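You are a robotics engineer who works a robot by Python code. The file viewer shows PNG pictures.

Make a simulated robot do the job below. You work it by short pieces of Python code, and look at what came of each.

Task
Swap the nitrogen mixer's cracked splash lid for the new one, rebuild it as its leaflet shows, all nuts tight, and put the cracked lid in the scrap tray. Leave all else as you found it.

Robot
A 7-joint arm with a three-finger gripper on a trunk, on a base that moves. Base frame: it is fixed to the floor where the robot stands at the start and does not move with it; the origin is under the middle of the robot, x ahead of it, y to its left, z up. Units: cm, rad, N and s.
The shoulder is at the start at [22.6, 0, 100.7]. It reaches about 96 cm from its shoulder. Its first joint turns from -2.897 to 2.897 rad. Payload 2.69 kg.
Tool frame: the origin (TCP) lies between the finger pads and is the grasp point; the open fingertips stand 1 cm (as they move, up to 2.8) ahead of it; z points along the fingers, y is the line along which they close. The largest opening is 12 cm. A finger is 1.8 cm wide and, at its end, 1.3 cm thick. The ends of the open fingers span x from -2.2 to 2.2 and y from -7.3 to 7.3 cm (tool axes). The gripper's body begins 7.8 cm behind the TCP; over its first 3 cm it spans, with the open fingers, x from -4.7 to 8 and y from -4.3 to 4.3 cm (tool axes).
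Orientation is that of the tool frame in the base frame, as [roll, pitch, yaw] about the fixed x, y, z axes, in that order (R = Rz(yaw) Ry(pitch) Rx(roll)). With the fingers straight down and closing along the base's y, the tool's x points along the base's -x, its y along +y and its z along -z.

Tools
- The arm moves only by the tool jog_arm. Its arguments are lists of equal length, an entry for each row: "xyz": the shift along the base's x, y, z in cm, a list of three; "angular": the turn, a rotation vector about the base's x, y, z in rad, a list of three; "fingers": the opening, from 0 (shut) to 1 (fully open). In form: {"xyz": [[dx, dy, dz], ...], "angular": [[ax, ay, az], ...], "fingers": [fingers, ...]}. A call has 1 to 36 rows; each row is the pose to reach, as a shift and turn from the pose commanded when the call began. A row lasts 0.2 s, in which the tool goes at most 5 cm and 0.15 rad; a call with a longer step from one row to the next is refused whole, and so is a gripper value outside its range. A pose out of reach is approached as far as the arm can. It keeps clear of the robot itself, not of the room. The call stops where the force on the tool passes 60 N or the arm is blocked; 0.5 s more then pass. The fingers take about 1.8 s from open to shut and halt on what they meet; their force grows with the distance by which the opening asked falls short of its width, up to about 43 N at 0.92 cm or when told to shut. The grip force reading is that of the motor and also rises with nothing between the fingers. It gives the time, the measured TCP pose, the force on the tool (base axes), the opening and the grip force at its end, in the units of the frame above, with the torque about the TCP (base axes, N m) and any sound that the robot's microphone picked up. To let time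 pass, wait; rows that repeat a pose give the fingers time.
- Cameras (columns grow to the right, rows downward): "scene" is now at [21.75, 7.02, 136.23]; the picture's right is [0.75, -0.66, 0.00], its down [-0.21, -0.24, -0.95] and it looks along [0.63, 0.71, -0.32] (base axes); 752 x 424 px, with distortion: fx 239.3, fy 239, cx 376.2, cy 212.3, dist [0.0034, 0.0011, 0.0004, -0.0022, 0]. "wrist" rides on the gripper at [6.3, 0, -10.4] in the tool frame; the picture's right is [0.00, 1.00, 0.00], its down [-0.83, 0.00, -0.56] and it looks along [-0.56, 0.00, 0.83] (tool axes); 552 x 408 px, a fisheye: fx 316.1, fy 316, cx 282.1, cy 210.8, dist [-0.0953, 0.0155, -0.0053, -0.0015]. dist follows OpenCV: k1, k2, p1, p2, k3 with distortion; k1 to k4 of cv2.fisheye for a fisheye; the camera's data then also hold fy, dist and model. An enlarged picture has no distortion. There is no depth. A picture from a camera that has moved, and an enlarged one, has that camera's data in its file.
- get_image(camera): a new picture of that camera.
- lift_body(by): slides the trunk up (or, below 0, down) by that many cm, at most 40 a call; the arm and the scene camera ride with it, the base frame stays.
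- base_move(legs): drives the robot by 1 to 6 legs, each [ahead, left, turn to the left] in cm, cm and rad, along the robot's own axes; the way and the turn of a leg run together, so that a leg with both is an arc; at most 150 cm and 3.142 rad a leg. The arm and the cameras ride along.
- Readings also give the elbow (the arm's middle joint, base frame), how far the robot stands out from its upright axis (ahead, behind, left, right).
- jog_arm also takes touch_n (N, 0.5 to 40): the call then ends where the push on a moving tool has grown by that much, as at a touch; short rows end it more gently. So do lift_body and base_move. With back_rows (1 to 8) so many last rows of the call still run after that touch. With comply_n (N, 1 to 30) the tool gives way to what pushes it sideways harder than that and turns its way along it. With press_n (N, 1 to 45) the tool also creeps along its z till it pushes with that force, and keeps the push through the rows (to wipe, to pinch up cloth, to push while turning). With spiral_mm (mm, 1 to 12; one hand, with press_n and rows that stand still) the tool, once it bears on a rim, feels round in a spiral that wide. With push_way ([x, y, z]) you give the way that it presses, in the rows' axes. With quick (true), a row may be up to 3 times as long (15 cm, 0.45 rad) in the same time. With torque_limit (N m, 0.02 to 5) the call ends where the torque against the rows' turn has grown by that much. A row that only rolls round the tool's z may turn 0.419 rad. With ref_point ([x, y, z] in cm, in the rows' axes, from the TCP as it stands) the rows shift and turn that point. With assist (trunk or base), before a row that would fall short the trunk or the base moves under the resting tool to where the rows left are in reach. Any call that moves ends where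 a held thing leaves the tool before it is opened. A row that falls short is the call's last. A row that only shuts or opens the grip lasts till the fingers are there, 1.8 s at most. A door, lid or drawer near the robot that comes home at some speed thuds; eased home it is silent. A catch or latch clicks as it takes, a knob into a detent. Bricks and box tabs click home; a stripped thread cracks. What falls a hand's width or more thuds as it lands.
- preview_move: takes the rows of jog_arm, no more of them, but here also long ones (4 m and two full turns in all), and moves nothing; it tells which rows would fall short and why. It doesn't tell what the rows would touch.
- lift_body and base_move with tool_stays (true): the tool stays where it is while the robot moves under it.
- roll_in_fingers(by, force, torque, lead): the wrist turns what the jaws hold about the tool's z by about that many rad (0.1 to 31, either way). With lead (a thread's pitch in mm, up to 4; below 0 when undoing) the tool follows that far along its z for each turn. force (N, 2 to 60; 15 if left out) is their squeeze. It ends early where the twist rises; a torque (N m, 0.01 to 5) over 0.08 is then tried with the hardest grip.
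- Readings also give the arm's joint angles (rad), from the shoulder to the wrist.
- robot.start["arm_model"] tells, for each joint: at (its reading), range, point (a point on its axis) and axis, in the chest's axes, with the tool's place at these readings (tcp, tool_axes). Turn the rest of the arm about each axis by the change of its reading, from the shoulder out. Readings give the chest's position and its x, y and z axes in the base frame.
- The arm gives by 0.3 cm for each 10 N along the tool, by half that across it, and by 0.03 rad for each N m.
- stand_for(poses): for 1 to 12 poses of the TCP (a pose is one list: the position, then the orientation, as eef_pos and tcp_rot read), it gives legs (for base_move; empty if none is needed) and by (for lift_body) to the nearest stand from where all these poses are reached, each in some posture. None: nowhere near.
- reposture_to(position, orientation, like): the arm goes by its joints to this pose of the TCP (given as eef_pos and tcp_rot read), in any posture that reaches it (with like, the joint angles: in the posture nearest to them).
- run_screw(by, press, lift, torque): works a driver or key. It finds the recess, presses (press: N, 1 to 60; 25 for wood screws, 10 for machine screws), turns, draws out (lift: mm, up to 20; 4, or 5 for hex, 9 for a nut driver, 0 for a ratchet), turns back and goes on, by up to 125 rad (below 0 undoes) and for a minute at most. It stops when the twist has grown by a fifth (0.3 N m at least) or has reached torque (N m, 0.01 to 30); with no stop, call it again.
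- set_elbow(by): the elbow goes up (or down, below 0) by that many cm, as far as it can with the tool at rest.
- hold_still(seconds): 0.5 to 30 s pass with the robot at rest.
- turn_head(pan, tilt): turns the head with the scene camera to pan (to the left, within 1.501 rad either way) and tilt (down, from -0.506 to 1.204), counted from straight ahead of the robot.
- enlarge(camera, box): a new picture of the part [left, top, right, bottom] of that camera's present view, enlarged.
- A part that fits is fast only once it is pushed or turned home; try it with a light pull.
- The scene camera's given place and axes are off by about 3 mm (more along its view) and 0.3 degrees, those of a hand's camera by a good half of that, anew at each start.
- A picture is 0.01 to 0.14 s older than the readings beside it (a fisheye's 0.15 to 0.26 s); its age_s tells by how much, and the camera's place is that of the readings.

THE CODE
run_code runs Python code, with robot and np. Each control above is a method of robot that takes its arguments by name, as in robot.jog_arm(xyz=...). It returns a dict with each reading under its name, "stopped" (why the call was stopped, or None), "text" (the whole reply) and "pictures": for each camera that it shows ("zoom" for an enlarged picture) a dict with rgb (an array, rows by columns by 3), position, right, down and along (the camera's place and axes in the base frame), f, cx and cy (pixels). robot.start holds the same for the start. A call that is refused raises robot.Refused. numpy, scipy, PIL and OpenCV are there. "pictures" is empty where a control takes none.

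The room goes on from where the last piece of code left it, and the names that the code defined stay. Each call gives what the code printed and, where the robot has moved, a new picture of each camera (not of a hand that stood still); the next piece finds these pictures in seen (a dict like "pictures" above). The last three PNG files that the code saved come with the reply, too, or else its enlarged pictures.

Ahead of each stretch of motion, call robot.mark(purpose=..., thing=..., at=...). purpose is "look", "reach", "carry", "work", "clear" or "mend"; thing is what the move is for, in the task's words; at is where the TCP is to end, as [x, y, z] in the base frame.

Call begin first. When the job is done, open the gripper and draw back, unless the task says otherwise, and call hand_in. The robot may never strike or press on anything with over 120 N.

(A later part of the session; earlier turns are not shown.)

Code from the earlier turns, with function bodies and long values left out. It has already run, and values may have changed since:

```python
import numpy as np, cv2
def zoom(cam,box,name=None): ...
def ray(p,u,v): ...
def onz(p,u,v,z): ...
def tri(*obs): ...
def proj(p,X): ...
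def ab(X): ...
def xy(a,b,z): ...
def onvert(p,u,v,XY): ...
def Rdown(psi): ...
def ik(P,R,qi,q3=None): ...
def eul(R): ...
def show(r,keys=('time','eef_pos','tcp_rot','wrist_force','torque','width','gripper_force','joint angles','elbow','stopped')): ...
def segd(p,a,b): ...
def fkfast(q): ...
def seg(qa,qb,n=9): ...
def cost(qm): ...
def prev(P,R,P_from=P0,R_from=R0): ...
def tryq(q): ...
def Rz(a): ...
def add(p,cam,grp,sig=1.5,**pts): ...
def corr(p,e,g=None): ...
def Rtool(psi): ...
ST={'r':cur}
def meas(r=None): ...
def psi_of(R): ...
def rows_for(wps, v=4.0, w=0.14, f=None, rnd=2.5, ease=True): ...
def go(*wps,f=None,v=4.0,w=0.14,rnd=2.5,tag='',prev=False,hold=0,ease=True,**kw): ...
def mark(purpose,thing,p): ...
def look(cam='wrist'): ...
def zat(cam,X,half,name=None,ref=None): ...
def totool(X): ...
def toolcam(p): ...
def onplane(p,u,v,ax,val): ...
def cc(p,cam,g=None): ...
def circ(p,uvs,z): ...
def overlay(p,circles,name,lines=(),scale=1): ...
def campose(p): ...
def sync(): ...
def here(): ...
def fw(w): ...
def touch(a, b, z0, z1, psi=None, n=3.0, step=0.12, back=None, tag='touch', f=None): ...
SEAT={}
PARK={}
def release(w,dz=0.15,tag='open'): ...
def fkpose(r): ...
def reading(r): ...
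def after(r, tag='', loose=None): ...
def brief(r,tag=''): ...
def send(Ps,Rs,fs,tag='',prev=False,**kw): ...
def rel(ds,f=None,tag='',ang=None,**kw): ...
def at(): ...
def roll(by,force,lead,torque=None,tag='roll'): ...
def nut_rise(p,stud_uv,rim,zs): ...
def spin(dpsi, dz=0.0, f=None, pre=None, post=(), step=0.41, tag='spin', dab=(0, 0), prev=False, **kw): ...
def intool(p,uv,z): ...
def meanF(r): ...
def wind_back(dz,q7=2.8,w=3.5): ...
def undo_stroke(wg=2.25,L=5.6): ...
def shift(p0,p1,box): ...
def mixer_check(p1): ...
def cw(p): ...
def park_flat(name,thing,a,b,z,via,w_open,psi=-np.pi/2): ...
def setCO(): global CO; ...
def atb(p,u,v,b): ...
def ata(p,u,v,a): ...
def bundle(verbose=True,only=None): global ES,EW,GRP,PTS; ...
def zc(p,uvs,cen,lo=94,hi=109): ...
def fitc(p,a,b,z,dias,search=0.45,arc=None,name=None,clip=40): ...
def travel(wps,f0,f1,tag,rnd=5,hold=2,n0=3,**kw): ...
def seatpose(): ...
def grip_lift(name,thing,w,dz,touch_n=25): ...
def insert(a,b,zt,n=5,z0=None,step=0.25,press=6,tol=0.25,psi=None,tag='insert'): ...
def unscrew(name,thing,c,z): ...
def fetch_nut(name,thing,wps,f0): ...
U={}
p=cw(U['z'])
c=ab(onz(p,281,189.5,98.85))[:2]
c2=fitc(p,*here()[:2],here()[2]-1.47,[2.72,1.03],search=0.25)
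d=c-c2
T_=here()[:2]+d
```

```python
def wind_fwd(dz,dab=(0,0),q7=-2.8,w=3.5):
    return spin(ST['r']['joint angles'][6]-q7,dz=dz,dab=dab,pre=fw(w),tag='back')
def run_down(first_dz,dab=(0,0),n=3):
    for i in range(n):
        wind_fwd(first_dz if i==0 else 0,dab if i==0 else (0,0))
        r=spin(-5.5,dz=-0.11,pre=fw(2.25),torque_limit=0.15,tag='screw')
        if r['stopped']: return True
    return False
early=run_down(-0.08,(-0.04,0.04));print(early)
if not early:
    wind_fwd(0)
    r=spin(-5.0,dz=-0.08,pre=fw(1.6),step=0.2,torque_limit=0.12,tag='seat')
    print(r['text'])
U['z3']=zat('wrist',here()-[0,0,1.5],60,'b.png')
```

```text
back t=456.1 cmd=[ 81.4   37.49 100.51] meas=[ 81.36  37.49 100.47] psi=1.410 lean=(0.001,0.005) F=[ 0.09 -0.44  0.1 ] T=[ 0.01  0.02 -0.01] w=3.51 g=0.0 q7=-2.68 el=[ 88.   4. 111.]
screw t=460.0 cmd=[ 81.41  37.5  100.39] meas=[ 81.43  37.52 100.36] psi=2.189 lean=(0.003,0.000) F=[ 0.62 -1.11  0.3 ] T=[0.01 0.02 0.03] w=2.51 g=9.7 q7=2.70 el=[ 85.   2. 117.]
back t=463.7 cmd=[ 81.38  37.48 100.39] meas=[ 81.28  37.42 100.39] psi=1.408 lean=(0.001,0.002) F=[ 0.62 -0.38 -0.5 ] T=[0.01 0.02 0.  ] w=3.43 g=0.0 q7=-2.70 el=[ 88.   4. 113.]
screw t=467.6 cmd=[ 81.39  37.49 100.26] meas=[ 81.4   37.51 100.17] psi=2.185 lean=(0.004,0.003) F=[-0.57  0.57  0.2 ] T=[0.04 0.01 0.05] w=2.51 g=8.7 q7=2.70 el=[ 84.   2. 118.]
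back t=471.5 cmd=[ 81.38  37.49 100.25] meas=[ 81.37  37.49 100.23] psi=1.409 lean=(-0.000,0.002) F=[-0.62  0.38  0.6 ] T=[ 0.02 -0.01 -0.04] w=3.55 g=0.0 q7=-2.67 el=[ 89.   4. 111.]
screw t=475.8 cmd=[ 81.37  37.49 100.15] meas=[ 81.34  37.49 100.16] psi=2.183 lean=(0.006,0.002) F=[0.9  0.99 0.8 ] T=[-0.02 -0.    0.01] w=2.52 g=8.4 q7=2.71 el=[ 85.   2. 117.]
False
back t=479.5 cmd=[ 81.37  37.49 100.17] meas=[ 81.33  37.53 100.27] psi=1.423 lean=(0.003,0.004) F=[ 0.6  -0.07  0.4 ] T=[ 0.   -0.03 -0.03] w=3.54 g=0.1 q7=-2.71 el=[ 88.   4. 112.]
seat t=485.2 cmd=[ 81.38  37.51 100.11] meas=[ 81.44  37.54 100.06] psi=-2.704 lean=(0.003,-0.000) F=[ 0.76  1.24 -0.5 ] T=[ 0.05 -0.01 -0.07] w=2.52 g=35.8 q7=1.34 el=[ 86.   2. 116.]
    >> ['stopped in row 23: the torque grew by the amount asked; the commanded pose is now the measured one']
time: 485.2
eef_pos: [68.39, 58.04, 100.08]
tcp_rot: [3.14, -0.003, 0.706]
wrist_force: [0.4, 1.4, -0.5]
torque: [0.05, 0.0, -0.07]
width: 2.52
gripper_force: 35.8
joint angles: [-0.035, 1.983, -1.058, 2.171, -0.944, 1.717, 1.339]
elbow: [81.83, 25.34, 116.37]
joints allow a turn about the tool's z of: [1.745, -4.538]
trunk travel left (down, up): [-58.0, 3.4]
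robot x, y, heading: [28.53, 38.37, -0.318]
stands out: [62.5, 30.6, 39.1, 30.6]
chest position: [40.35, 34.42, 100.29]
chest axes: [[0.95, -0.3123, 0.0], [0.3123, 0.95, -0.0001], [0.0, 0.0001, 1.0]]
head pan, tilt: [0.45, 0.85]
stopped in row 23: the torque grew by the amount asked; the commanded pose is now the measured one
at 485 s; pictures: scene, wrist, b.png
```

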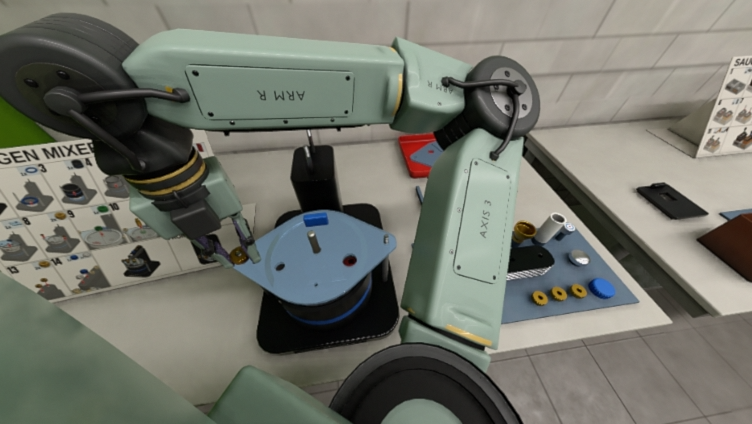

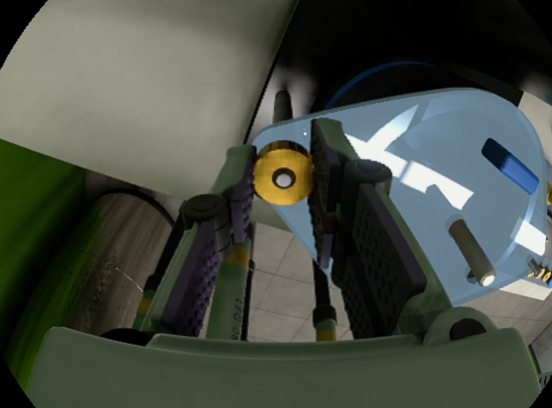

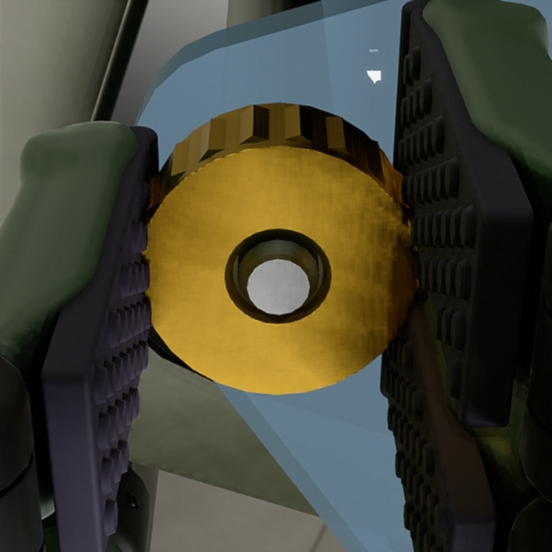

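```python
for i in range(8):
    r=spin(-0.03 if i<2 else -0.05,f=fw(0.5),post=[(0,None)],torque_limit=0.5,tag='tighten')
    if r['stopped'] or r['torque'][2]>0.4: break
U['z4']=zat('wrist',here()-[0,0,1.5],60,'b.png')
```

```text
tighten t=485.7 cmd=[ 81.38  37.53 100.09] meas=[ 81.37  37.61 100.08] psi=-2.726 lean=(0.004,-0.000) F=[0.08 0.29 0.3 ] T=[-0.03 -0.01  0.1 ] w=2.52 g=35.6 q7=1.35 el=[ 86.   2. 117.]
tighten t=486.2 cmd=[ 81.39  37.53 100.09] meas=[ 81.45  37.54 100.08] psi=-2.756 lean=(0.003,-0.001) F=[-0.05 -0.19 -0.9 ] T=[ 0.04 -0.06  0.15] w=2.52 g=35.3 q7=1.38 el=[ 85.   2. 117.]
tighten t=486.8 cmd=[ 81.4   37.54 100.08] meas=[ 81.42  37.6  100.05] psi=-2.807 lean=(0.004,-0.002) F=[ 0.89 -0.15  0.3 ] T=[-0.05  0.    0.21] w=2.52 g=35.8 q7=1.42 el=[ 85.   2. 117.]
tighten t=487.4 cmd=[ 81.41  37.55 100.08] meas=[ 81.45  37.56 100.09] psi=-2.858 lean=(0.003,-0.001) F=[ 0.8  -0.12  0.4 ] T=[ 0.01 -0.01  0.19] w=2.52 g=35.6 q7=1.49 el=[ 86.   2. 116.]
tighten t=488.0 cmd=[ 81.4   37.55 100.08] meas=[ 81.38  37.58 100.06] psi=-2.902 lean=(0.004,-0.003) F=[ 0.8   1.02 -0.5 ] T=[-0.01 -0.03  0.32] w=2.52 g=35.6 q7=1.52 el=[ 85.   2. 117.]
tighten t=488.4 cmd=[ 81.41  37.55 100.07] meas=[ 81.44  37.54 100.05] psi=-2.946 lean=(0.004,-0.003) F=[ 1.12 -0.83 -0.2 ] T=[-0.12  0.03  0.29] w=2.52 g=35.6 q7=1.58 el=[ 85.   3. 116.]
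tighten t=488.9 cmd=[ 81.41  37.55 100.07] meas=[ 81.44  37.56 100.07] psi=-2.994 lean=(0.004,-0.003) F=[0.78 0.93 0.2 ] T=[-0.24 -0.01  0.35] w=2.46 g=35.9 q7=1.62 el=[ 85.   2. 117.]
tighten t=489.4 cmd=[ 81.42  37.57 100.06] meas=[ 81.43  37.65 100.  ] psi=-3.047 lean=(0.004,-0.002) F=[ 0.07 -0.85  0.2 ] T=[-0.02 -0.07  0.41] w=2.46 g=35.9 q7=1.66 el=[ 85.   2. 117.]
at 489 s; pictures: scene, wrist, b.png
```

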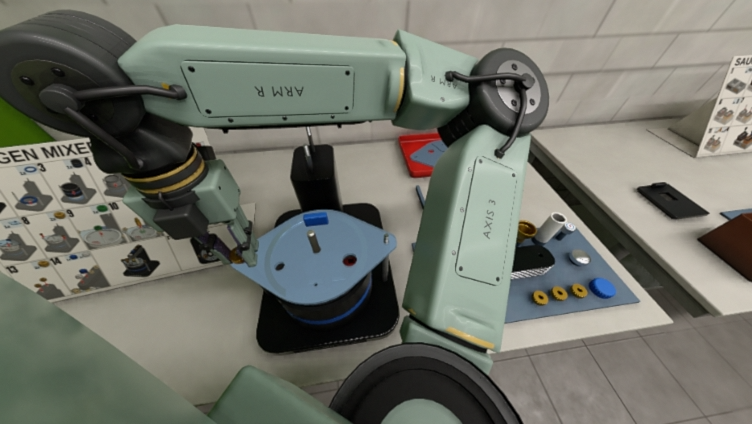

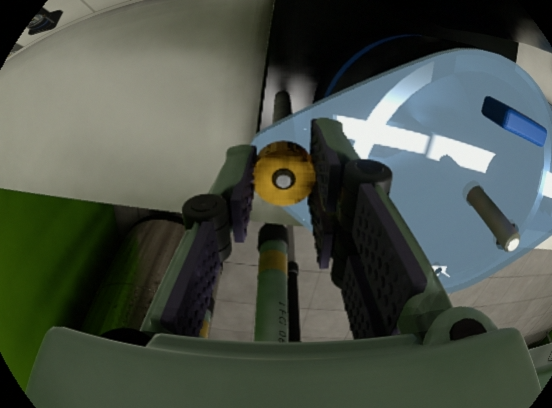

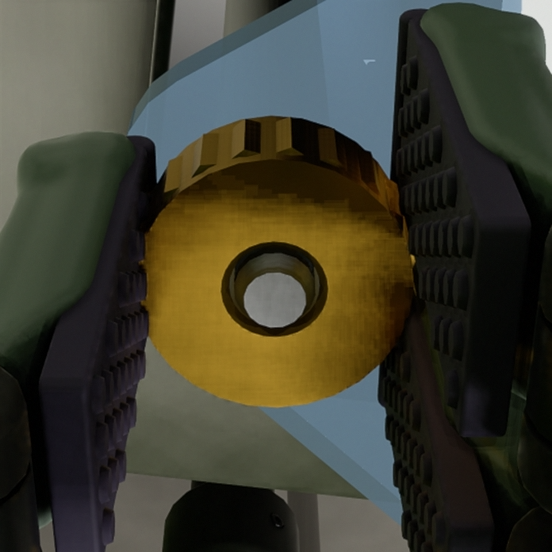

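```python
r=spin(-0.19,step=0.05,post=[(0,None)]*2,tag='tighten')
U['z5']=zat('wrist',here()-[0,0,1.5],60,'b.png')
```

```text
tighten t=490.7 cmd=[ 81.42  37.57 100.06] meas=[ 81.46  37.61 100.06] psi=3.055 lean=(0.005,-0.003) F=[ 2.82 -1.41  0.6 ] T=[-0.09 -0.03  0.62] w=2.52 g=36.7 q7=1.86 el=[ 85.   2. 116.]
    >> ['mean force: [3.51, -0.51, 0.75]']
at 491 s; pictures: scene, wrist, b.png
```

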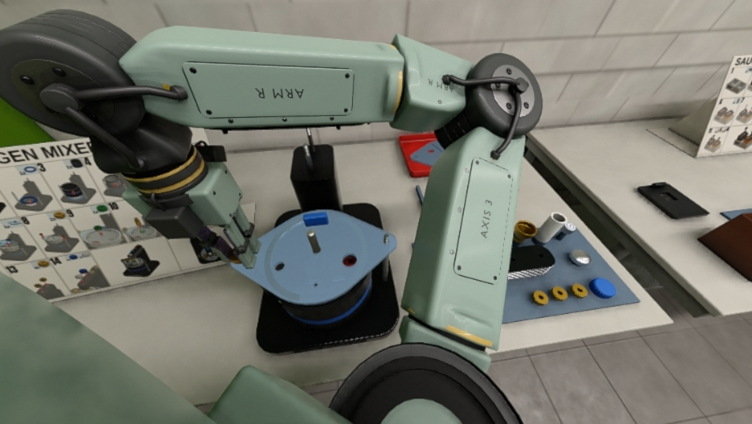

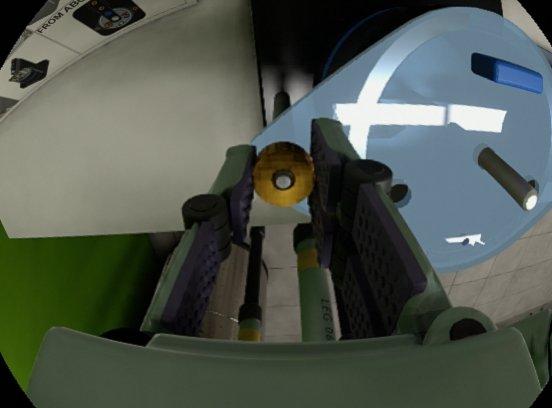

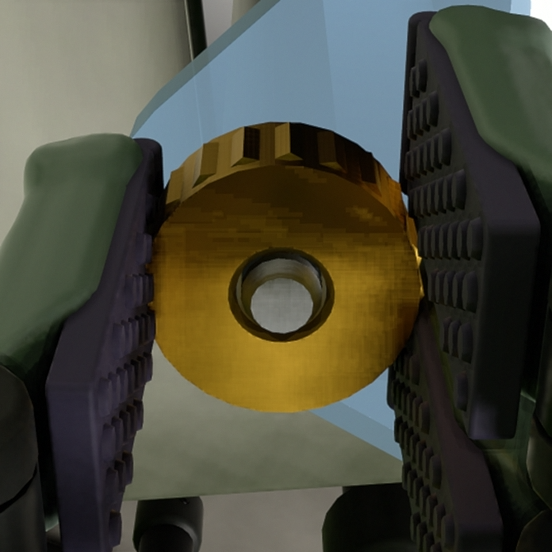

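```python
mark('clear','left lid nut',(81.4,37.5,105))
rel([[0,0,0]]*2,f=fw(3.7),tag='open')
U['z6']=zat('wrist',here()-[0,0,1.5],60,'c.png')
h=here()
fetch_nut('nR','right lid nut',[((h[0],h[1],105),None),((78,30,106.3),-3.0),((76,8,105),-2.2)],ST['f'])
S=SEAT['nR'][0];mark('carry','right lid nut',(S[0],S[1],100.55))
h=here()
r=travel([((h[0],h[1],91),None),((78,3,104.5),-0.2),((S[0],S[1],105.4),0.78)],ST['f'],ST['f'],'over stud R',rnd=3,w=0.147)
U['z']=zat('wrist',here()-[0,0,3.5],60,'b.png')
```

```text
open t=491.7 cmd=[ 81.42  37.57 100.05] meas=[ 81.43  37.57 100.03] psi=3.034 lean=(0.005,-0.004) F=[-0.21  1.1   0.1 ] T=[-0.01 -0.01 -0.03] w=3.69 g=0.1 q7=1.87 el=[ 86.   2. 117.]
    >> ['mean force: [1.18, 0.04, 0.04]']
at nut t=496.2 cmd=[ 73.07 -16.57  83.86] meas=[ 72.99 -16.5   83.89] psi=-1.571 lean=(-0.005,0.001) F=[ 0.84  0.39 -0.5 ] T=[-0.01  0.    0.03] w=3.69 g=0.0 q7=-1.56 el=[ 37. -13. 104.]
    >> ['mean force: [-0.02, -0.12, -0.62]']
fit [ 73.2  -16.48] score 6.32 off map [0.11 0.1 ]
grip t=497.1 cmd=[ 73.18 -16.48  83.86] meas=[ 73.12 -16.47  83.86] psi=-1.571 lean=(-0.004,0.001) F=[ 0.03 -0.63  0.  ] T=[-0.01  0.   -0.01] w=2.59 g=19.6 q7=-1.55 el=[ 37. -14. 104.]
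    >> ['mean force: [-0.32, -0.06, 0.4]']
over stud R t=501.7 cmd=[ 81.39  14.52 105.41] meas=[ 81.4   14.51 105.44] psi=0.781 lean=(-0.001,0.006) F=[-0.17  0.15 -0.6 ] T=[-0.01 -0.02  0.05] w=2.59 g=20.0 q7=-2.76 el=[ 66. -15. 115.]
    >> ['mean force: [0.04, -0.02, -0.46]']
at 502 s; pictures: scene, wrist, c.png, a.png, b.png
```

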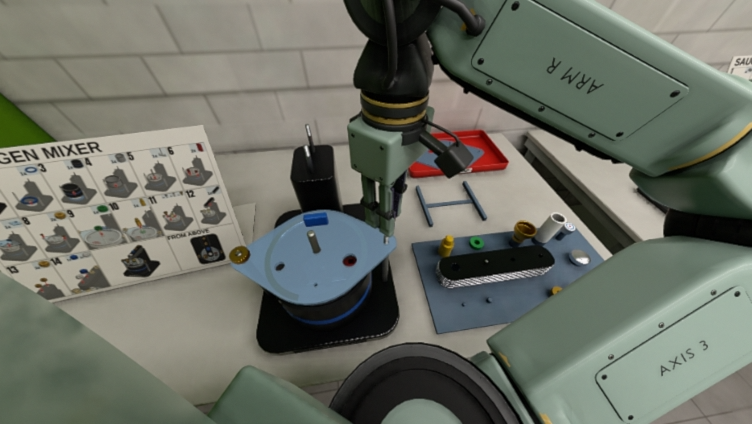

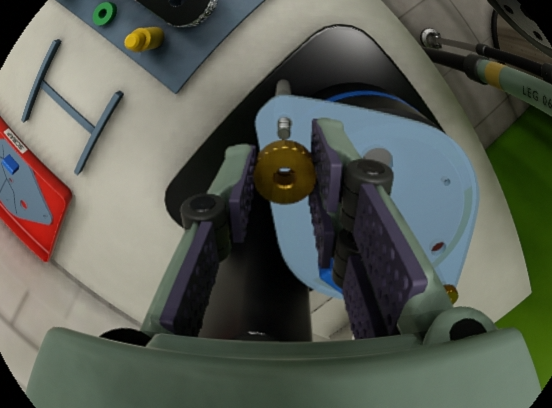

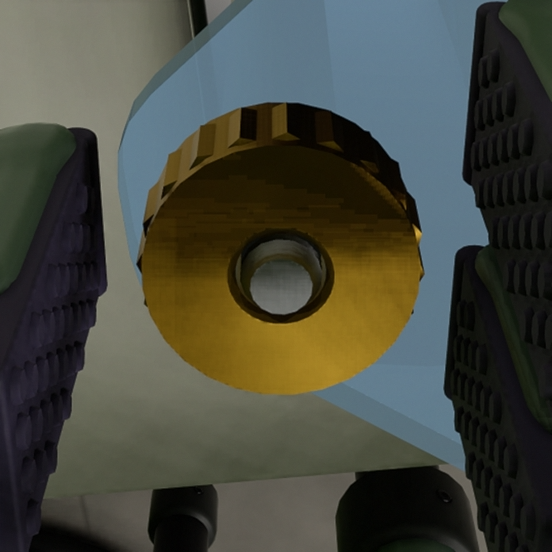

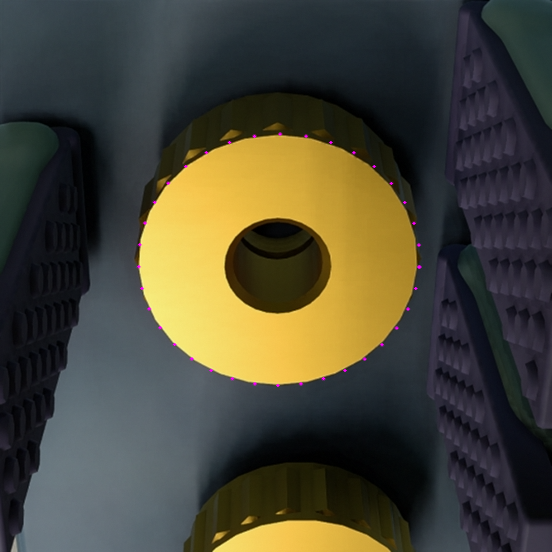

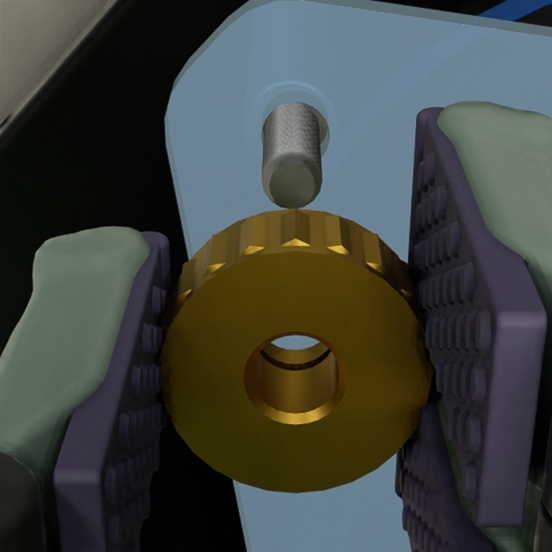

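```python
def start_nut(name,thing,uv,ztop,zthread):
    p=cw(U['z']);c=ab(onz(p,*uv,ztop))[:2];c2=fitc(p,*here()[:2],here()[2]-1.5,[2.72,1.03],search=0.25)
    Tv=here()[:2]+c-c2;T_=0.5*Tv+0.5*SEAT[name][0][:2];print('vision',Tv,'map',SEAT[name][0][:2])
    r=touch(T_[0],T_[1],zthread+1.7,zthread-0.5,n=3.5,step=0.22)
    if at()[2]>zthread+0.3: r=rel([[0,0,0]]*9,press_n=5,comply_n=1.0,tag='settle');pre=0
    else: pre=-0.13
    assert abs(at()[2]-zthread)<0.3,'not on the thread'
    mark('work',thing,(T_[0],T_[1],zthread-0.5))
    if pre: rel([[0,0,pre]],tag='press')
    r=spin(-5.45,dz=-0.11,torque_limit=0.3,post=[(0,None)]*2,tag='screw');assert not r['stopped']
    f0=meanF(r)[2]
    r=rel([[0,0,0.17],[0,0,0.33],[0,0,0.33],[0,0,0.33]],tag='pull')
    return meanF(r)[2]
fz=start_nut('nR','right lid nut',(292,186),98.85,100.62);print(fz)
U['z3']=zat('wrist',here()-[0,0,1.5],60,'b.png')
```

```text
fit [81.39 14.59] score 5.09 off map [0.   0.07]
vision [81.28 14.41] map [81.39 14.52]
touch t=505.7 cmd=[ 81.33  14.45 100.66] meas=[ 81.32  14.4  100.66] psi=0.780 lean=(-0.001,0.005) F=[ 0.29 -0.08  0.3 ] T=[ 0.02 -0.04 -0.04] w=2.59 g=19.4 q7=-2.75 el=[ 65. -16. 112.]
    >> ['stopped in row 18: the force on the tool changed by as much as was asked']
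press t=506.3 cmd=[ 81.32  14.45 100.55] meas=[ 81.26  14.42 100.66] psi=0.781 lean=(-0.000,0.002) F=[ 0.42 -0.74  2.4 ] T=[ 0.13  0.06 -0.04] w=2.59 g=19.1 q7=-2.74 el=[ 66. -16. 112.]
screw t=509.7 cmd=[ 81.34  14.44 100.43] meas=[ 81.49  14.41 100.45] psi=1.610 lean=(0.007,0.004) F=[2.45 0.98 1.7 ] T=[0.   0.   0.02] w=2.59 g=18.4 q7=2.54 el=[ 60. -14. 118.]
    >> ['mean force: [2.12, 1.68, 2.85]']
pull t=510.5 cmd=[ 81.36  14.43 100.74] meas=[ 81.49  14.4  100.46] psi=1.611 lean=(0.007,0.004) F=[ 3.79  2.06 -7.4 ] T=[ 0.04 -0.07 -0.02] w=2.59 g=18.7 q7=2.54 el=[ 60. -14. 118.]
    >> ['mean force: [2.93, 4.27, -7.39]']
-7.389999999999999
at 511 s; pictures: scene, wrist, b.png
```

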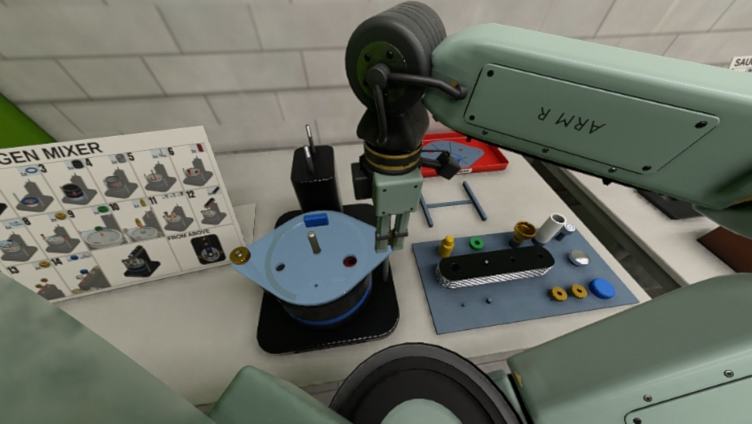

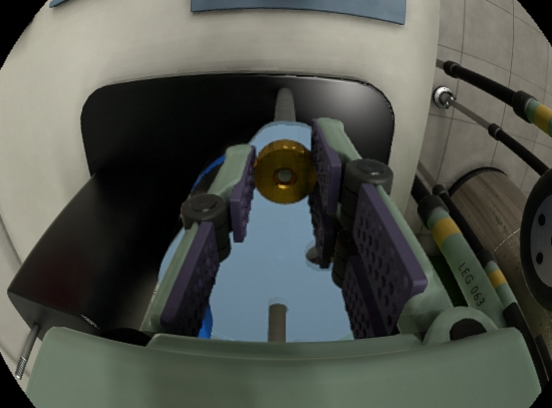

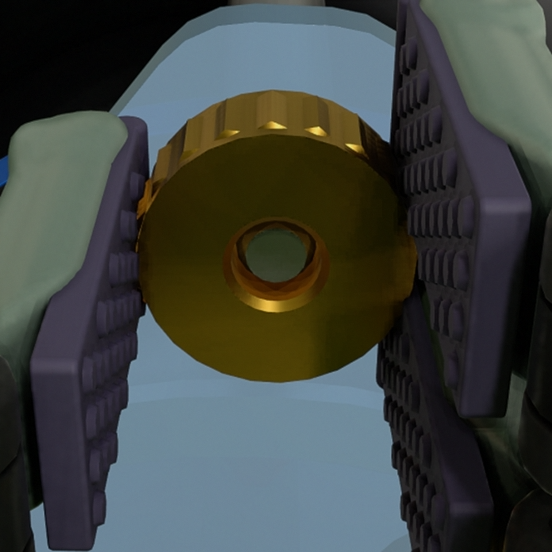

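```python
def tighten(name,dz0):
    d=SEAT[name][0][:2]-here()[:2]
    early=run_down(dz0,tuple(d));print('early',early)
    for k in range(2):
        wind_fwd(0);p0=psi_of(ST['R'])
        r=spin(-5.55,dz=-0.09,pre=fw(0.5),step=0.17,torque_limit=0.5,tag='seat')
        if r['stopped']: break
    print('turned',(p0-psi_of(ST['R']))%(2*np.pi));assert r['stopped']
    r=spin(-0.11,step=0.04,post=[(0,None)]*2,tag='tighten')
    return r['torque'][2]
tq=tighten('nR',-0.22);print(tq)
U['z5']=zat('wrist',here()-[0,0,1.5],60,'b.png')
```

```text
back t=514.8 cmd=[ 81.36  14.51 100.53] meas=[ 81.24  14.47 100.54] psi=0.669 lean=(-0.001,-0.001) F=[ 0.06 -0.54 -0.5 ] T=[0.04 0.05 0.01] w=3.52 g=0.1 q7=-2.62 el=[ 66. -16. 112.]
screw t=518.7 cmd=[ 81.35  14.51 100.39] meas=[ 81.38  14.49 100.31] psi=1.443 lean=(0.004,-0.004) F=[ 3.48 -0.56 -0.5 ] T=[-0.01 -0.04  0.02] w=2.54 g=9.8 q7=2.71 el=[ 60. -14. 119.]
back t=522.4 cmd=[ 81.34  14.51 100.42] meas=[ 81.26  14.54 100.51] psi=0.673 lean=(-0.004,0.004) F=[0.37 0.94 0.9 ] T=[-0.03  0.01  0.03] w=3.48 g=0.0 q7=-2.60 el=[ 67. -16. 111.]
screw t=526.1 cmd=[ 81.34  14.52 100.3 ] meas=[ 81.36  14.54 100.28] psi=1.451 lean=(0.000,0.002) F=[0.47 0.18 0.4 ] T=[0.   0.01 0.04] w=2.5 g=8.7 q7=2.68 el=[ 60. -14. 119.]
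back t=529.8 cmd=[ 81.34  14.53 100.3 ] meas=[ 81.32  14.58 100.29] psi=0.656 lean=(-0.001,0.003) F=[ 0.29 -0.81  0.3 ] T=[0.04 0.02 0.  ] w=3.47 g=0.1 q7=-2.60 el=[ 66. -16. 112.]
screw t=533.5 cmd=[ 81.34  14.53 100.19] meas=[ 81.36  14.54 100.17] psi=1.437 lean=(0.004,-0.001) F=[-0.85 -0.07  0.1 ] T=[-0.01  0.09  0.01] w=2.51 g=8.0 q7=2.70 el=[ 60. -14. 119.]
early False
back t=537.2 cmd=[ 81.34  14.53 100.2 ] meas=[ 81.34  14.53 100.27] psi=0.657 lean=(-0.002,0.002) F=[0.12 0.07 0.1 ] T=[ 0.03 -0.03  0.  ] w=3.45 g=0.1 q7=-2.59 el=[ 67. -16. 111.]
seat t=546.2 cmd=[ 81.37  14.5  100.15] meas=[ 81.47  14.39 100.11] psi=2.394 lean=(0.005,-0.004) F=[-0.37  0.52 -0.4 ] T=[ 0.12 -0.2  -0.16] w=2.49 g=42.4 q7=1.80 el=[ 62. -15. 117.]
    >> ['stopped in row 29: the torque grew by the amount asked; the commanded pose is now the measured one']
turned 4.548126360921936
tighten t=547.3 cmd=[ 81.38  14.49 100.12] meas=[ 81.47  14.4  100.09] psi=2.310 lean=(0.005,-0.010) F=[ 2.41 -4.    0.1 ] T=[-0.03 -0.03  0.59] w=2.49 g=42.9 q7=1.89 el=[ 62. -15. 117.]
    >> ['mean force: [1.11, -4.05, 0.16]']
0.59
at 547 s; pictures: scene, wrist, b.png
```

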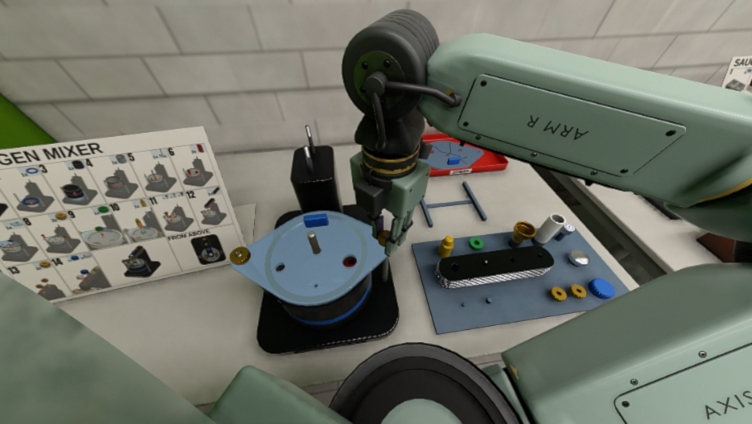

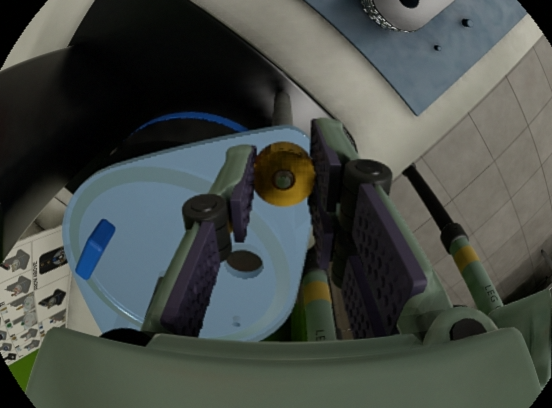

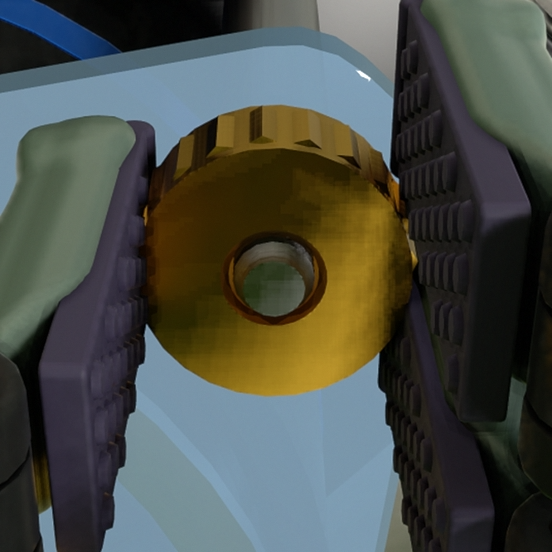

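```python
mark('clear','right lid nut',(81.4,14.5,104))
rel([[0,0,0]],f=fw(3.7),tag='open')
def fetch(name,thing,wps,w_open,w_grip,ztop,dias,psi=None,dz=0.0,search=0.35,zup=7):
    P,ps=PARK[name];ps=psi if psi is not None else ps;mark('reach',thing,P)
    travel(wps+[((P[0],P[1],P[2]+zup),ps),((P[0],P[1],P[2]+dz),None)],ST['f'],fw(w_open),'at '+name,n0=4,rnd=3)
    z=zat('wrist',(P[0],P[1],ztop),80);c=fitc(cw(z),P[0],P[1],ztop,dias,search=search,name='a.png');d=c-here()[:2]
    assert np.linalg.norm(d)<0.35
    mark('work',thing,(c[0],c[1],P[2]+dz))
    return rel([[d[0],d[1],0]]*4,f=fw(w_grip),tag='grip')
h=here()
fetch('col','green collar',[((h[0],h[1],104.5),None),((85,2,102),-3.5)],4.2,2.5,82.05,[3.12],psi=-np.pi,dz=0.1)
S=SEAT['col'][0];mark('carry','green collar',S)
h=here()
r=travel([((h[0],h[1],92),None),((83,8,107.5),-2.2),((S[0],S[1],108.8),-np.pi/2)],ST['f'],ST['f'],'over shaft',rnd=3)
U['z']=zat('wrist',here()-[0,0,3.5],65,'b.png')
```

```text
open t=548.5 cmd=[ 81.4   14.47 100.11] meas=[ 81.47  14.39 100.08] psi=2.308 lean=(0.004,-0.010) F=[ 0.13 -0.66  1.2 ] T=[-0.02 -0.04  0.03] w=3.71 g=0.0 q7=1.89 el=[ 62. -15. 117.]
    >> ['mean force: [0.09, -0.37, 0.0]']
at col t=551.8 cmd=[87.97 -9.51 83.79] meas=[87.98 -9.47 83.83] psi=-3.140 lean=(-0.001,0.003) F=[0.71 0.32 0.4 ] T=[0.   0.01 0.  ] w=4.16 g=0.1 q7=0.36 el=[ 53. -19. 106.]
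    >> ['mean force: [0.1, -0.06, -0.2]']
fit [88.   -9.59] score 5.06 off map [ 0.03 -0.07]
grip t=553.2 cmd=[88.01 -9.58 83.79] meas=[88.09 -9.52 83.77] psi=-3.140 lean=(-0.001,0.003) F=[ 0.02 -0.32  0.3 ] T=[ 0.04  0.01 -0.01] w=3.1 g=20.2 q7=0.36 el=[ 53. -19. 106.]
    >> ['mean force: [0.26, 0.18, 0.1]']
over shaft t=556.9 cmd=[ 81.3   26.06 108.8 ] meas=[ 81.34  26.03 108.81] psi=-1.568 lean=(-0.001,0.007) F=[ 0.74 -0.31  0.6 ] T=[-0.01  0.04 -0.03] w=3.1 g=20.7 q7=-0.14 el=[ 74.  -8. 120.]
    >> ['mean force: [0.16, 0.23, 0.02]']
at 557 s; pictures: scene, wrist, a.png, b.png
```

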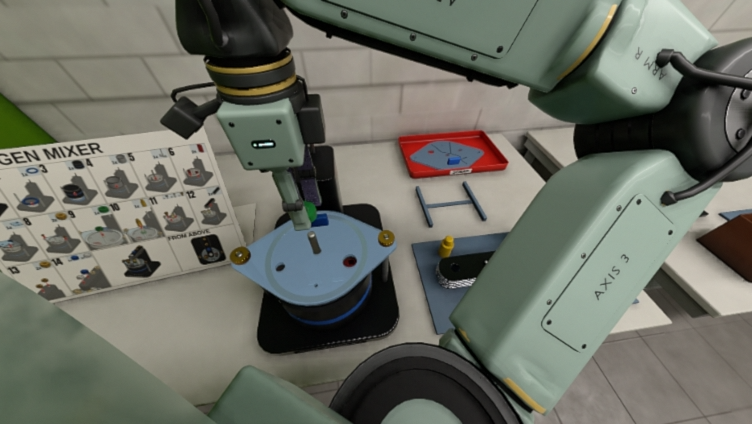

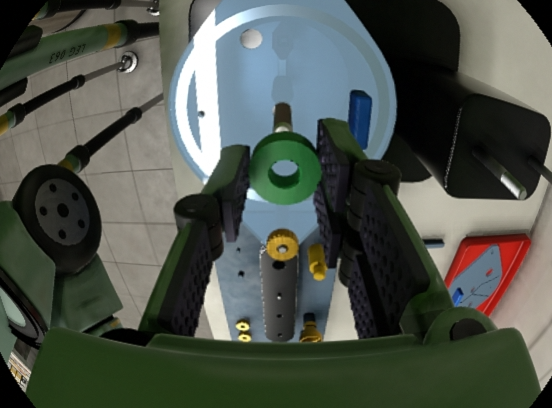

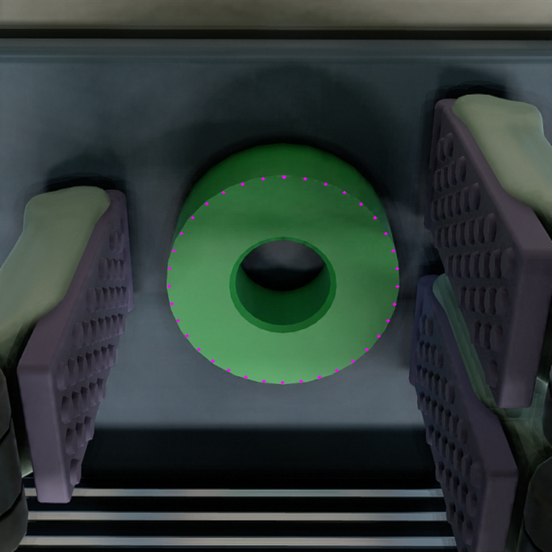

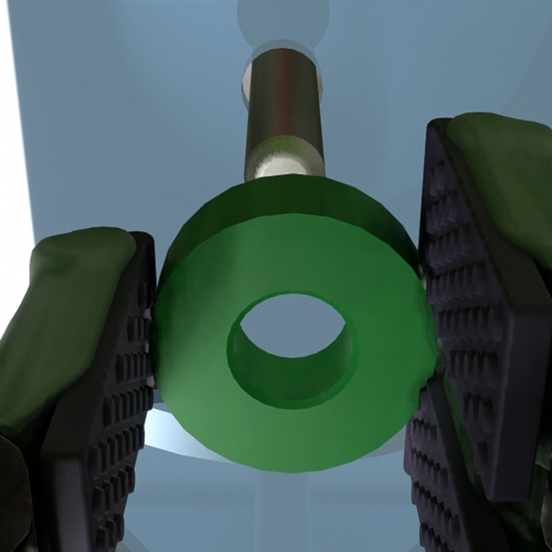

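```python
p=cw(U['z']);c=ab(onz(p,285,180,101.8))[:2];c2=fitc(p,*here()[:2],here()[2]-1.74,[3.12,1.42],search=0.25);Tv=here()[:2]+c-c2;print(c,Tv,S)
T_=(Tv+S[:2])/2
e=insert(T_[0],T_[1],100.07,n=4,z0=105.2,step=0.3,press=4);print(e)
assert abs(e)<0.3
mark('clear','green collar',(T_[0],T_[1],106))
rel([[0,0,0]],f=fw(4.2),tag='open')
h=here()
fetch('cpl','yellow coupling',[((h[0],h[1],106.5),None),((84,9,105.5),-0.8)],3.8,2.0,85.15,[2.76],psi=0,zup=8)
mark('carry','yellow coupling',SEAT['cpl'][0]);S=SEAT['cpl'][0]
h=here()
r=rel([[0,0,z] for z in np.linspace(0.5,4.9,10)],touch_n=8,tag='lift');assert not r['stopped']
r=travel([((h[0],h[1],95),None),((84,7,109),-0.7),((S[0],S[1],110.5),-np.pi/2)],ST['f'],ST['f'],'over shaft',rnd=3)
U['z']=zat('wrist',here()-[0,0,3.5],85,'b.png')
```

```text
fit [81.35 26.09] score 5.51 off map [0.05 0.03]
[81.28 26.16] [81.23 26.13] [81.3  26.06 99.99]
insert t=562.9 cmd=[ 81.27  26.11 100.05] meas=[ 81.29  26.15 100.05] psi=-1.570 lean=(-0.001,0.005) F=[ 0.2   0.36 -1.1 ] T=[-0.03 -0.01 -0.03] w=3.03 g=20.2 q7=-0.06 el=[ 77.  -9. 116.]
    >> ['stopped in row 27: the force on the tool changed by as much as was asked']
-0.01669577345641926
open t=563.5 cmd=[ 81.28  26.12 100.05] meas=[ 81.29  26.15 100.05] psi=-1.570 lean=(-0.001,0.005) F=[ 1.24 -0.03 -1.2 ] T=[-0.04  0.01  0.04] w=4.16 g=0.0 q7=-0.06 el=[ 77.  -9. 116.]
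    >> ['mean force: [-0.01, 0.27, 0.02]']
at cpl t=567.5 cmd=[86.83 -0.97 85.28] meas=[86.8  -0.99 85.27] psi=0.001 lean=(-0.000,-0.002) F=[ 0.01  0.41 -0.2 ] T=[ 0.01  0.03 -0.02] w=3.73 g=0.0 q7=-2.53 el=[ 56. -19. 107.]
    >> ['mean force: [0.25, 0.08, -0.12]']
fit [86.81 -0.96] score 5.11 off map [-0.02  0.01]
grip t=569.1 cmd=[86.81 -0.97 85.28] meas=[86.8  -0.99 85.27] psi=0.001 lean=(-0.000,-0.002) F=[-0.58  0.16 -0.2 ] T=[ 0.    0.01 -0.01] w=2.69 g=25.7 q7=-2.53 el=[ 56. -19. 107.]
    >> ['mean force: [0.0, 0.02, 0.03]']
lift t=571.5 cmd=[86.81 -0.95 90.19] meas=[86.79 -0.88 90.23] psi=0.001 lean=(0.000,-0.002) F=[ 0.39 -0.11  0.7 ] T=[-0.   -0.01  0.  ] w=2.69 g=25.9 q7=-2.54 el=[ 56. -18. 109.]
over shaft t=575.0 cmd=[ 81.29  26.11 110.48] meas=[ 81.23  26.12 110.39] psi=-1.570 lean=(0.004,-0.003) F=[-0.03 -0.1  -0.1 ] T=[ 0.01 -0.    0.  ] w=2.69 g=25.8 q7=-0.20 el=[ 72.  -7. 123.]
    >> ['mean force: [-0.63, 0.04, -0.13]']
at 575 s; pictures: scene, wrist, a.png, b.png
```

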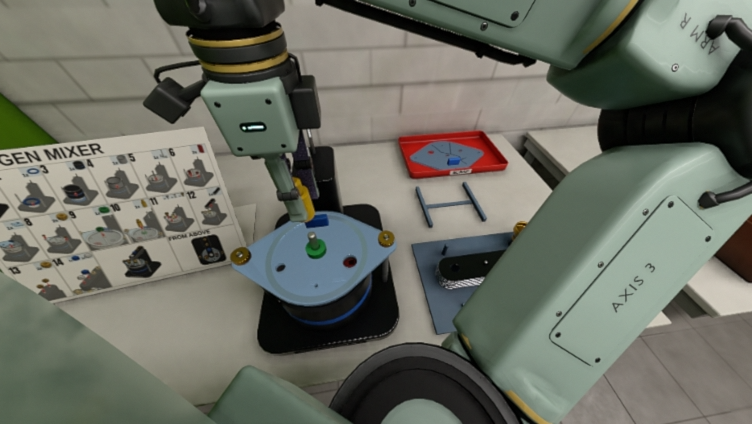

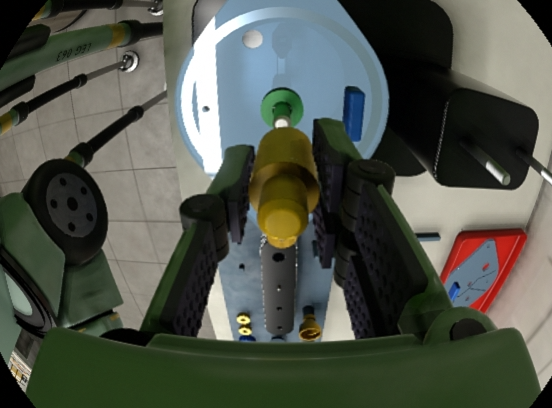

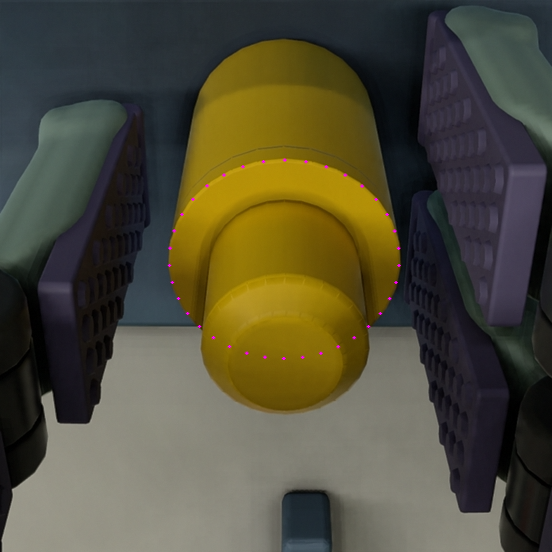

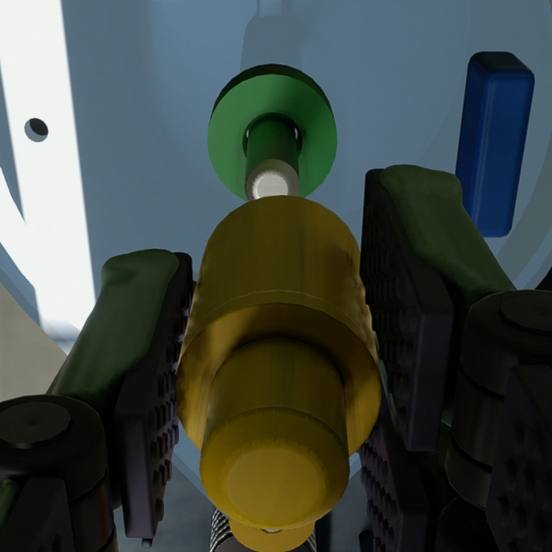

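```python
p=cw(U['z']);c=ab(onz(p,272,189,101.8))[:2];c2=fitc(p,*here()[:2],here()[2]-4.3,[2.74],arc=(np.pi/2-1.1,np.pi/2+1.1),search=0.25);Tv=here()[:2]+c-c2;print(c,Tv,S)
T_=(Tv+S[:2])/2
e=insert(T_[0],T_[1],102.6,n=4,z0=106.6,step=0.3,press=4);print(e)
assert abs(e)<0.25
mark('clear','yellow coupling',(T_[0],T_[1],108))
rel([[0,0,0]],f=fw(3.8),tag='open')
h=here()
fetch('therm','thermometer',[((h[0],h[1],109),None),((82,8,108),None)],3.6,1.85,85.8,[1.7,1.38],psi=-np.pi/2,zup=10,search=0.3)
S=SEAT['therm'][0];mark('carry','thermometer',S)
r=rel([[0,0,z] for z in np.linspace(0.5,4.4,9)],touch_n=8,tag='lift');assert not r['stopped']
h=here()
r=travel([((h[0],h[1],100),None),((76,6,107),-0.4),((S[0],S[1]-4,106.5),0),((S[0],S[1],105.3),0)],ST['f'],ST['f'],'over hole',rnd=3)
U['z']=zat('wrist',here()-[0,0,4],70,'b.png')
```

```text
fit [81.41 26.12] score 6.32 off map [0.12 0.01]
[81.22 26.16] [81.1  26.15] [ 81.3   26.11 102.6 ]
insert t=580.2 cmd=[ 81.19  26.14 102.6 ] meas=[ 81.17  26.15 102.6 ] psi=-1.569 lean=(0.004,-0.003) F=[-0.89  0.15  1.  ] T=[ 0.01  0.02 -0.03] w=2.69 g=25.6 q7=-0.06 el=[ 76.  -8. 117.]
    >> ['stopped in row 23: the force on the tool changed by as much as was asked']
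0.00450653249757238
open t=581.1 cmd=[ 81.19  26.14 102.6 ] meas=[ 81.17  26.15 102.6 ] psi=-1.569 lean=(0.003,-0.003) F=[-0.23 -0.45  0.4 ] T=[-0.02 -0.   -0.03] w=3.77 g=0.0 q7=-0.06 el=[ 76.  -8. 117.]
    >> ['mean force: [0.19, 0.26, 0.1]']
at therm t=585.8 cmd=[ 86.85 -30.94  87.18] meas=[ 86.84 -30.87  87.25] psi=-1.570 lean=(0.003,0.000) F=[ 0.19 -0.05  0.1 ] T=[-0.01  0.    0.01] w=3.59 g=0.0 q7=-1.82 el=[ 53. -19. 107.]
    >> ['mean force: [0.11, 0.07, -0.37]']
fit [ 86.86 -30.81] score 6.32 off map [0.01 0.15]
grip t=586.9 cmd=[ 86.85 -30.82  87.18] meas=[ 86.82 -30.86  87.18] psi=-1.570 lean=(0.002,-0.001) F=[ 0.52 -0.35 -0.3 ] T=[-0.02 -0.02  0.01] w=2.5 g=24.5 q7=-1.82 el=[ 53. -19. 107.]
    >> ['mean force: [-0.48, 0.11, 0.17]']
lift t=589.1 cmd=[ 86.84 -30.82  91.55] meas=[ 86.81 -30.82  91.46] psi=-1.569 lean=(0.002,-0.000) F=[ 0.77 -0.94 -0.1 ] T=[-0.02  0.01  0.  ] w=2.5 g=24.9 q7=-1.83 el=[ 54. -19. 109.]
over hole t=593.5 cmd=[ 75.3   26.11 105.26] meas=[ 75.29  26.12 105.11] psi=-0.002 lean=(-0.002,-0.000) F=[-0.28 -0.65 -0.4 ] T=[0.01 0.02 0.  ] w=2.5 g=25.0 q7=-1.58 el=[ 73.  -9. 120.]
    >> ['mean force: [0.04, 0.24, 0.25]']
at 594 s; pictures: scene, wrist, a.png, b.png
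```

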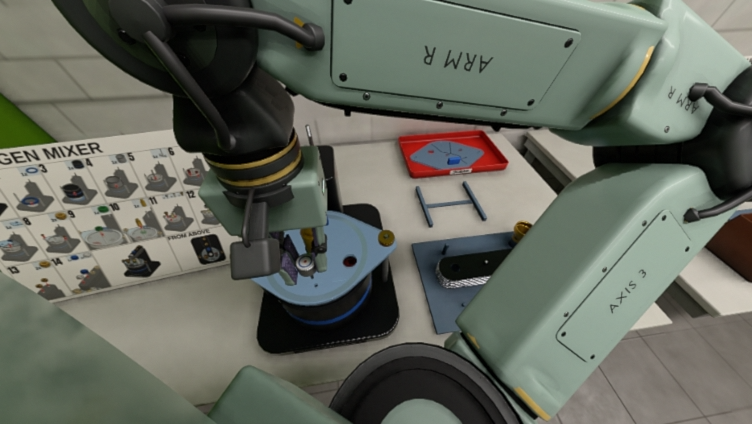

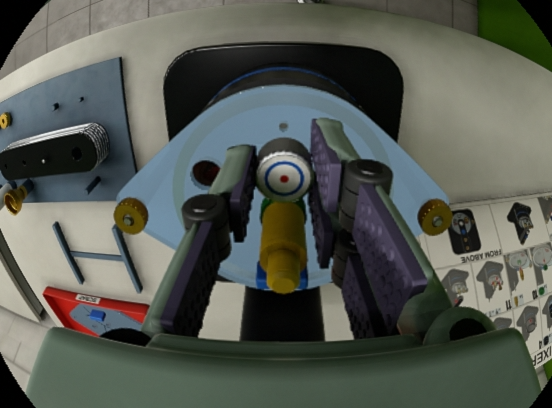

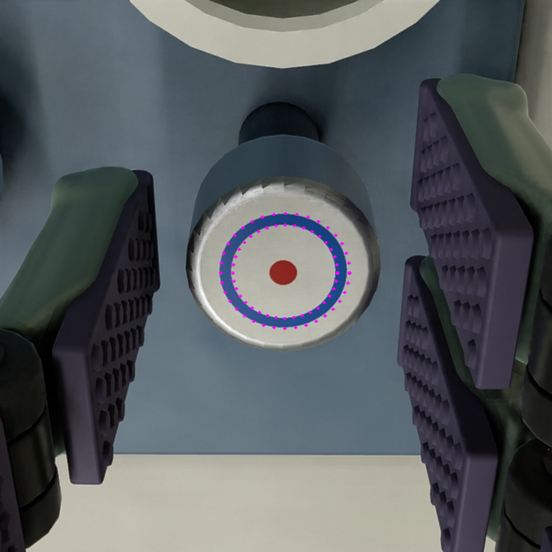

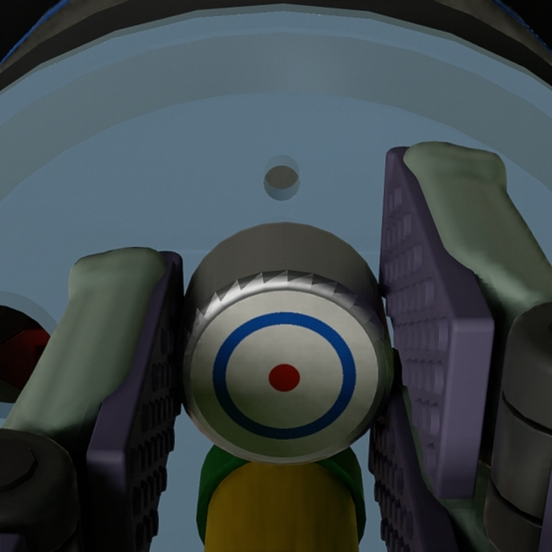

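```python
p=cw(U['z']);c=ab(onz(p,281.5,182.5,97.1))[:2];c2=ab(onz(p,284.5,377.5,here()[2]-1.38))[:2];Tv=here()[:2]+c-c2;print(c,c2,Tv,S)
T_=0.7*Tv+0.3*S[:2]
e=insert(T_[0],T_[1],100.1,n=3.5,z0=103.8,step=0.26,press=4);print(e)
assert abs(e)<0.25
mark('clear','thermometer',(T_[0],T_[1],105))
rel([[0,0,0]],f=fw(3.6),tag='open')
h=here()
fetch('tube','white tube',[((h[0],h[1],105),None),((75,8,105),-0.5)],4.2,2.45,90.0,[3.2],psi=-np.pi/2,zup=8,search=0.3)
S=SEAT['tube'][0];mark('carry','white tube',S)
r=rel([[0,0,z] for z in np.linspace(0.5,2.4,5)],touch_n=8,tag='lift');assert not r['stopped']
h=here()
r=travel([((h[0],h[1],101),None),((78.7,6,109.8),None),((S[0],S[1],109.8),-np.pi/2),((S[0],S[1],108.3),None)],ST['f'],ST['f'],'over hole',rnd=2)
U['z']=zat('wrist',here()-[0,0,4],85,'b.png');U['s']=zat('scene',(78.6,20.8,100),30,'c.png')
```

```text
[75.25 26.12] [75.31 26.13] [75.24 26.09] [ 75.3  26.1 100.1]
insert t=598.0 cmd=[ 75.27  26.1  100.05] meas=[ 75.33  26.09 100.05] psi=-0.002 lean=(-0.002,-0.000) F=[0.44 0.09 0.2 ] T=[ 0.01 -0.    0.04] w=2.5 g=24.5 q7=-1.50 el=[ 75. -10. 117.]
    >> ['stopped in row 20: the force on the tool changed by as much as was asked']
-0.05012482832248111
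open t=598.6 cmd=[ 75.28  26.1  100.05] meas=[ 75.33  26.09 100.04] psi=-0.002 lean=(-0.002,-0.000) F=[-0.02  0.32  0.4 ] T=[ 0.03  0.   -0.02] w=3.59 g=0.1 q7=-1.50 el=[ 75. -10. 117.]
    >> ['mean force: [-0.1, 0.2, -0.14]']
at tube t=602.9 cmd=[ 86.8  -25.42  89.65] meas=[ 86.74 -25.56  89.67] psi=-1.566 lean=(-0.003,0.000) F=[-0.2  -0.36  0.8 ] T=[-0.02 -0.03 -0.02] w=4.23 g=0.0 q7=-1.68 el=[ 52. -18. 108.]
    >> ['mean force: [-0.31, -0.05, -0.12]']
fit [ 86.87 -25.29] score 6.32 off map [0.06 0.1 ]
grip t=603.8 cmd=[ 86.88 -25.31  89.63] meas=[ 86.91 -25.39  89.57] psi=-1.575 lean=(-0.004,0.001) F=[-0.39  0.84 -0.5 ] T=[ 0.   -0.03 -0.03] w=3.13 g=25.9 q7=-1.67 el=[ 52. -18. 109.]
    >> ['mean force: [-0.01, 0.17, 0.28]']
lift t=605.3 cmd=[ 86.87 -25.31  92.02] meas=[ 86.8  -25.31  91.99] psi=-1.576 lean=(-0.003,0.001) F=[ 0.37 -0.52 -0.6 ] T=[ 0.02 -0.01  0.01] w=3.13 g=25.6 q7=-1.68 el=[ 52. -18. 109.]
over hole t=609.1 cmd=[ 78.72  20.94 108.31] meas=[ 78.75  21.02 108.37] psi=-1.576 lean=(-0.003,0.001) F=[ 0.04  0.51 -0.9 ] T=[ 0.02 -0.01  0.02] w=3.13 g=25.4 q7=-0.26 el=[ 68. -11. 120.]
    >> ['mean force: [-0.02, 0.05, -0.54]']
at 609 s; pictures: scene, wrist, a.png, b.png, c.png
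```

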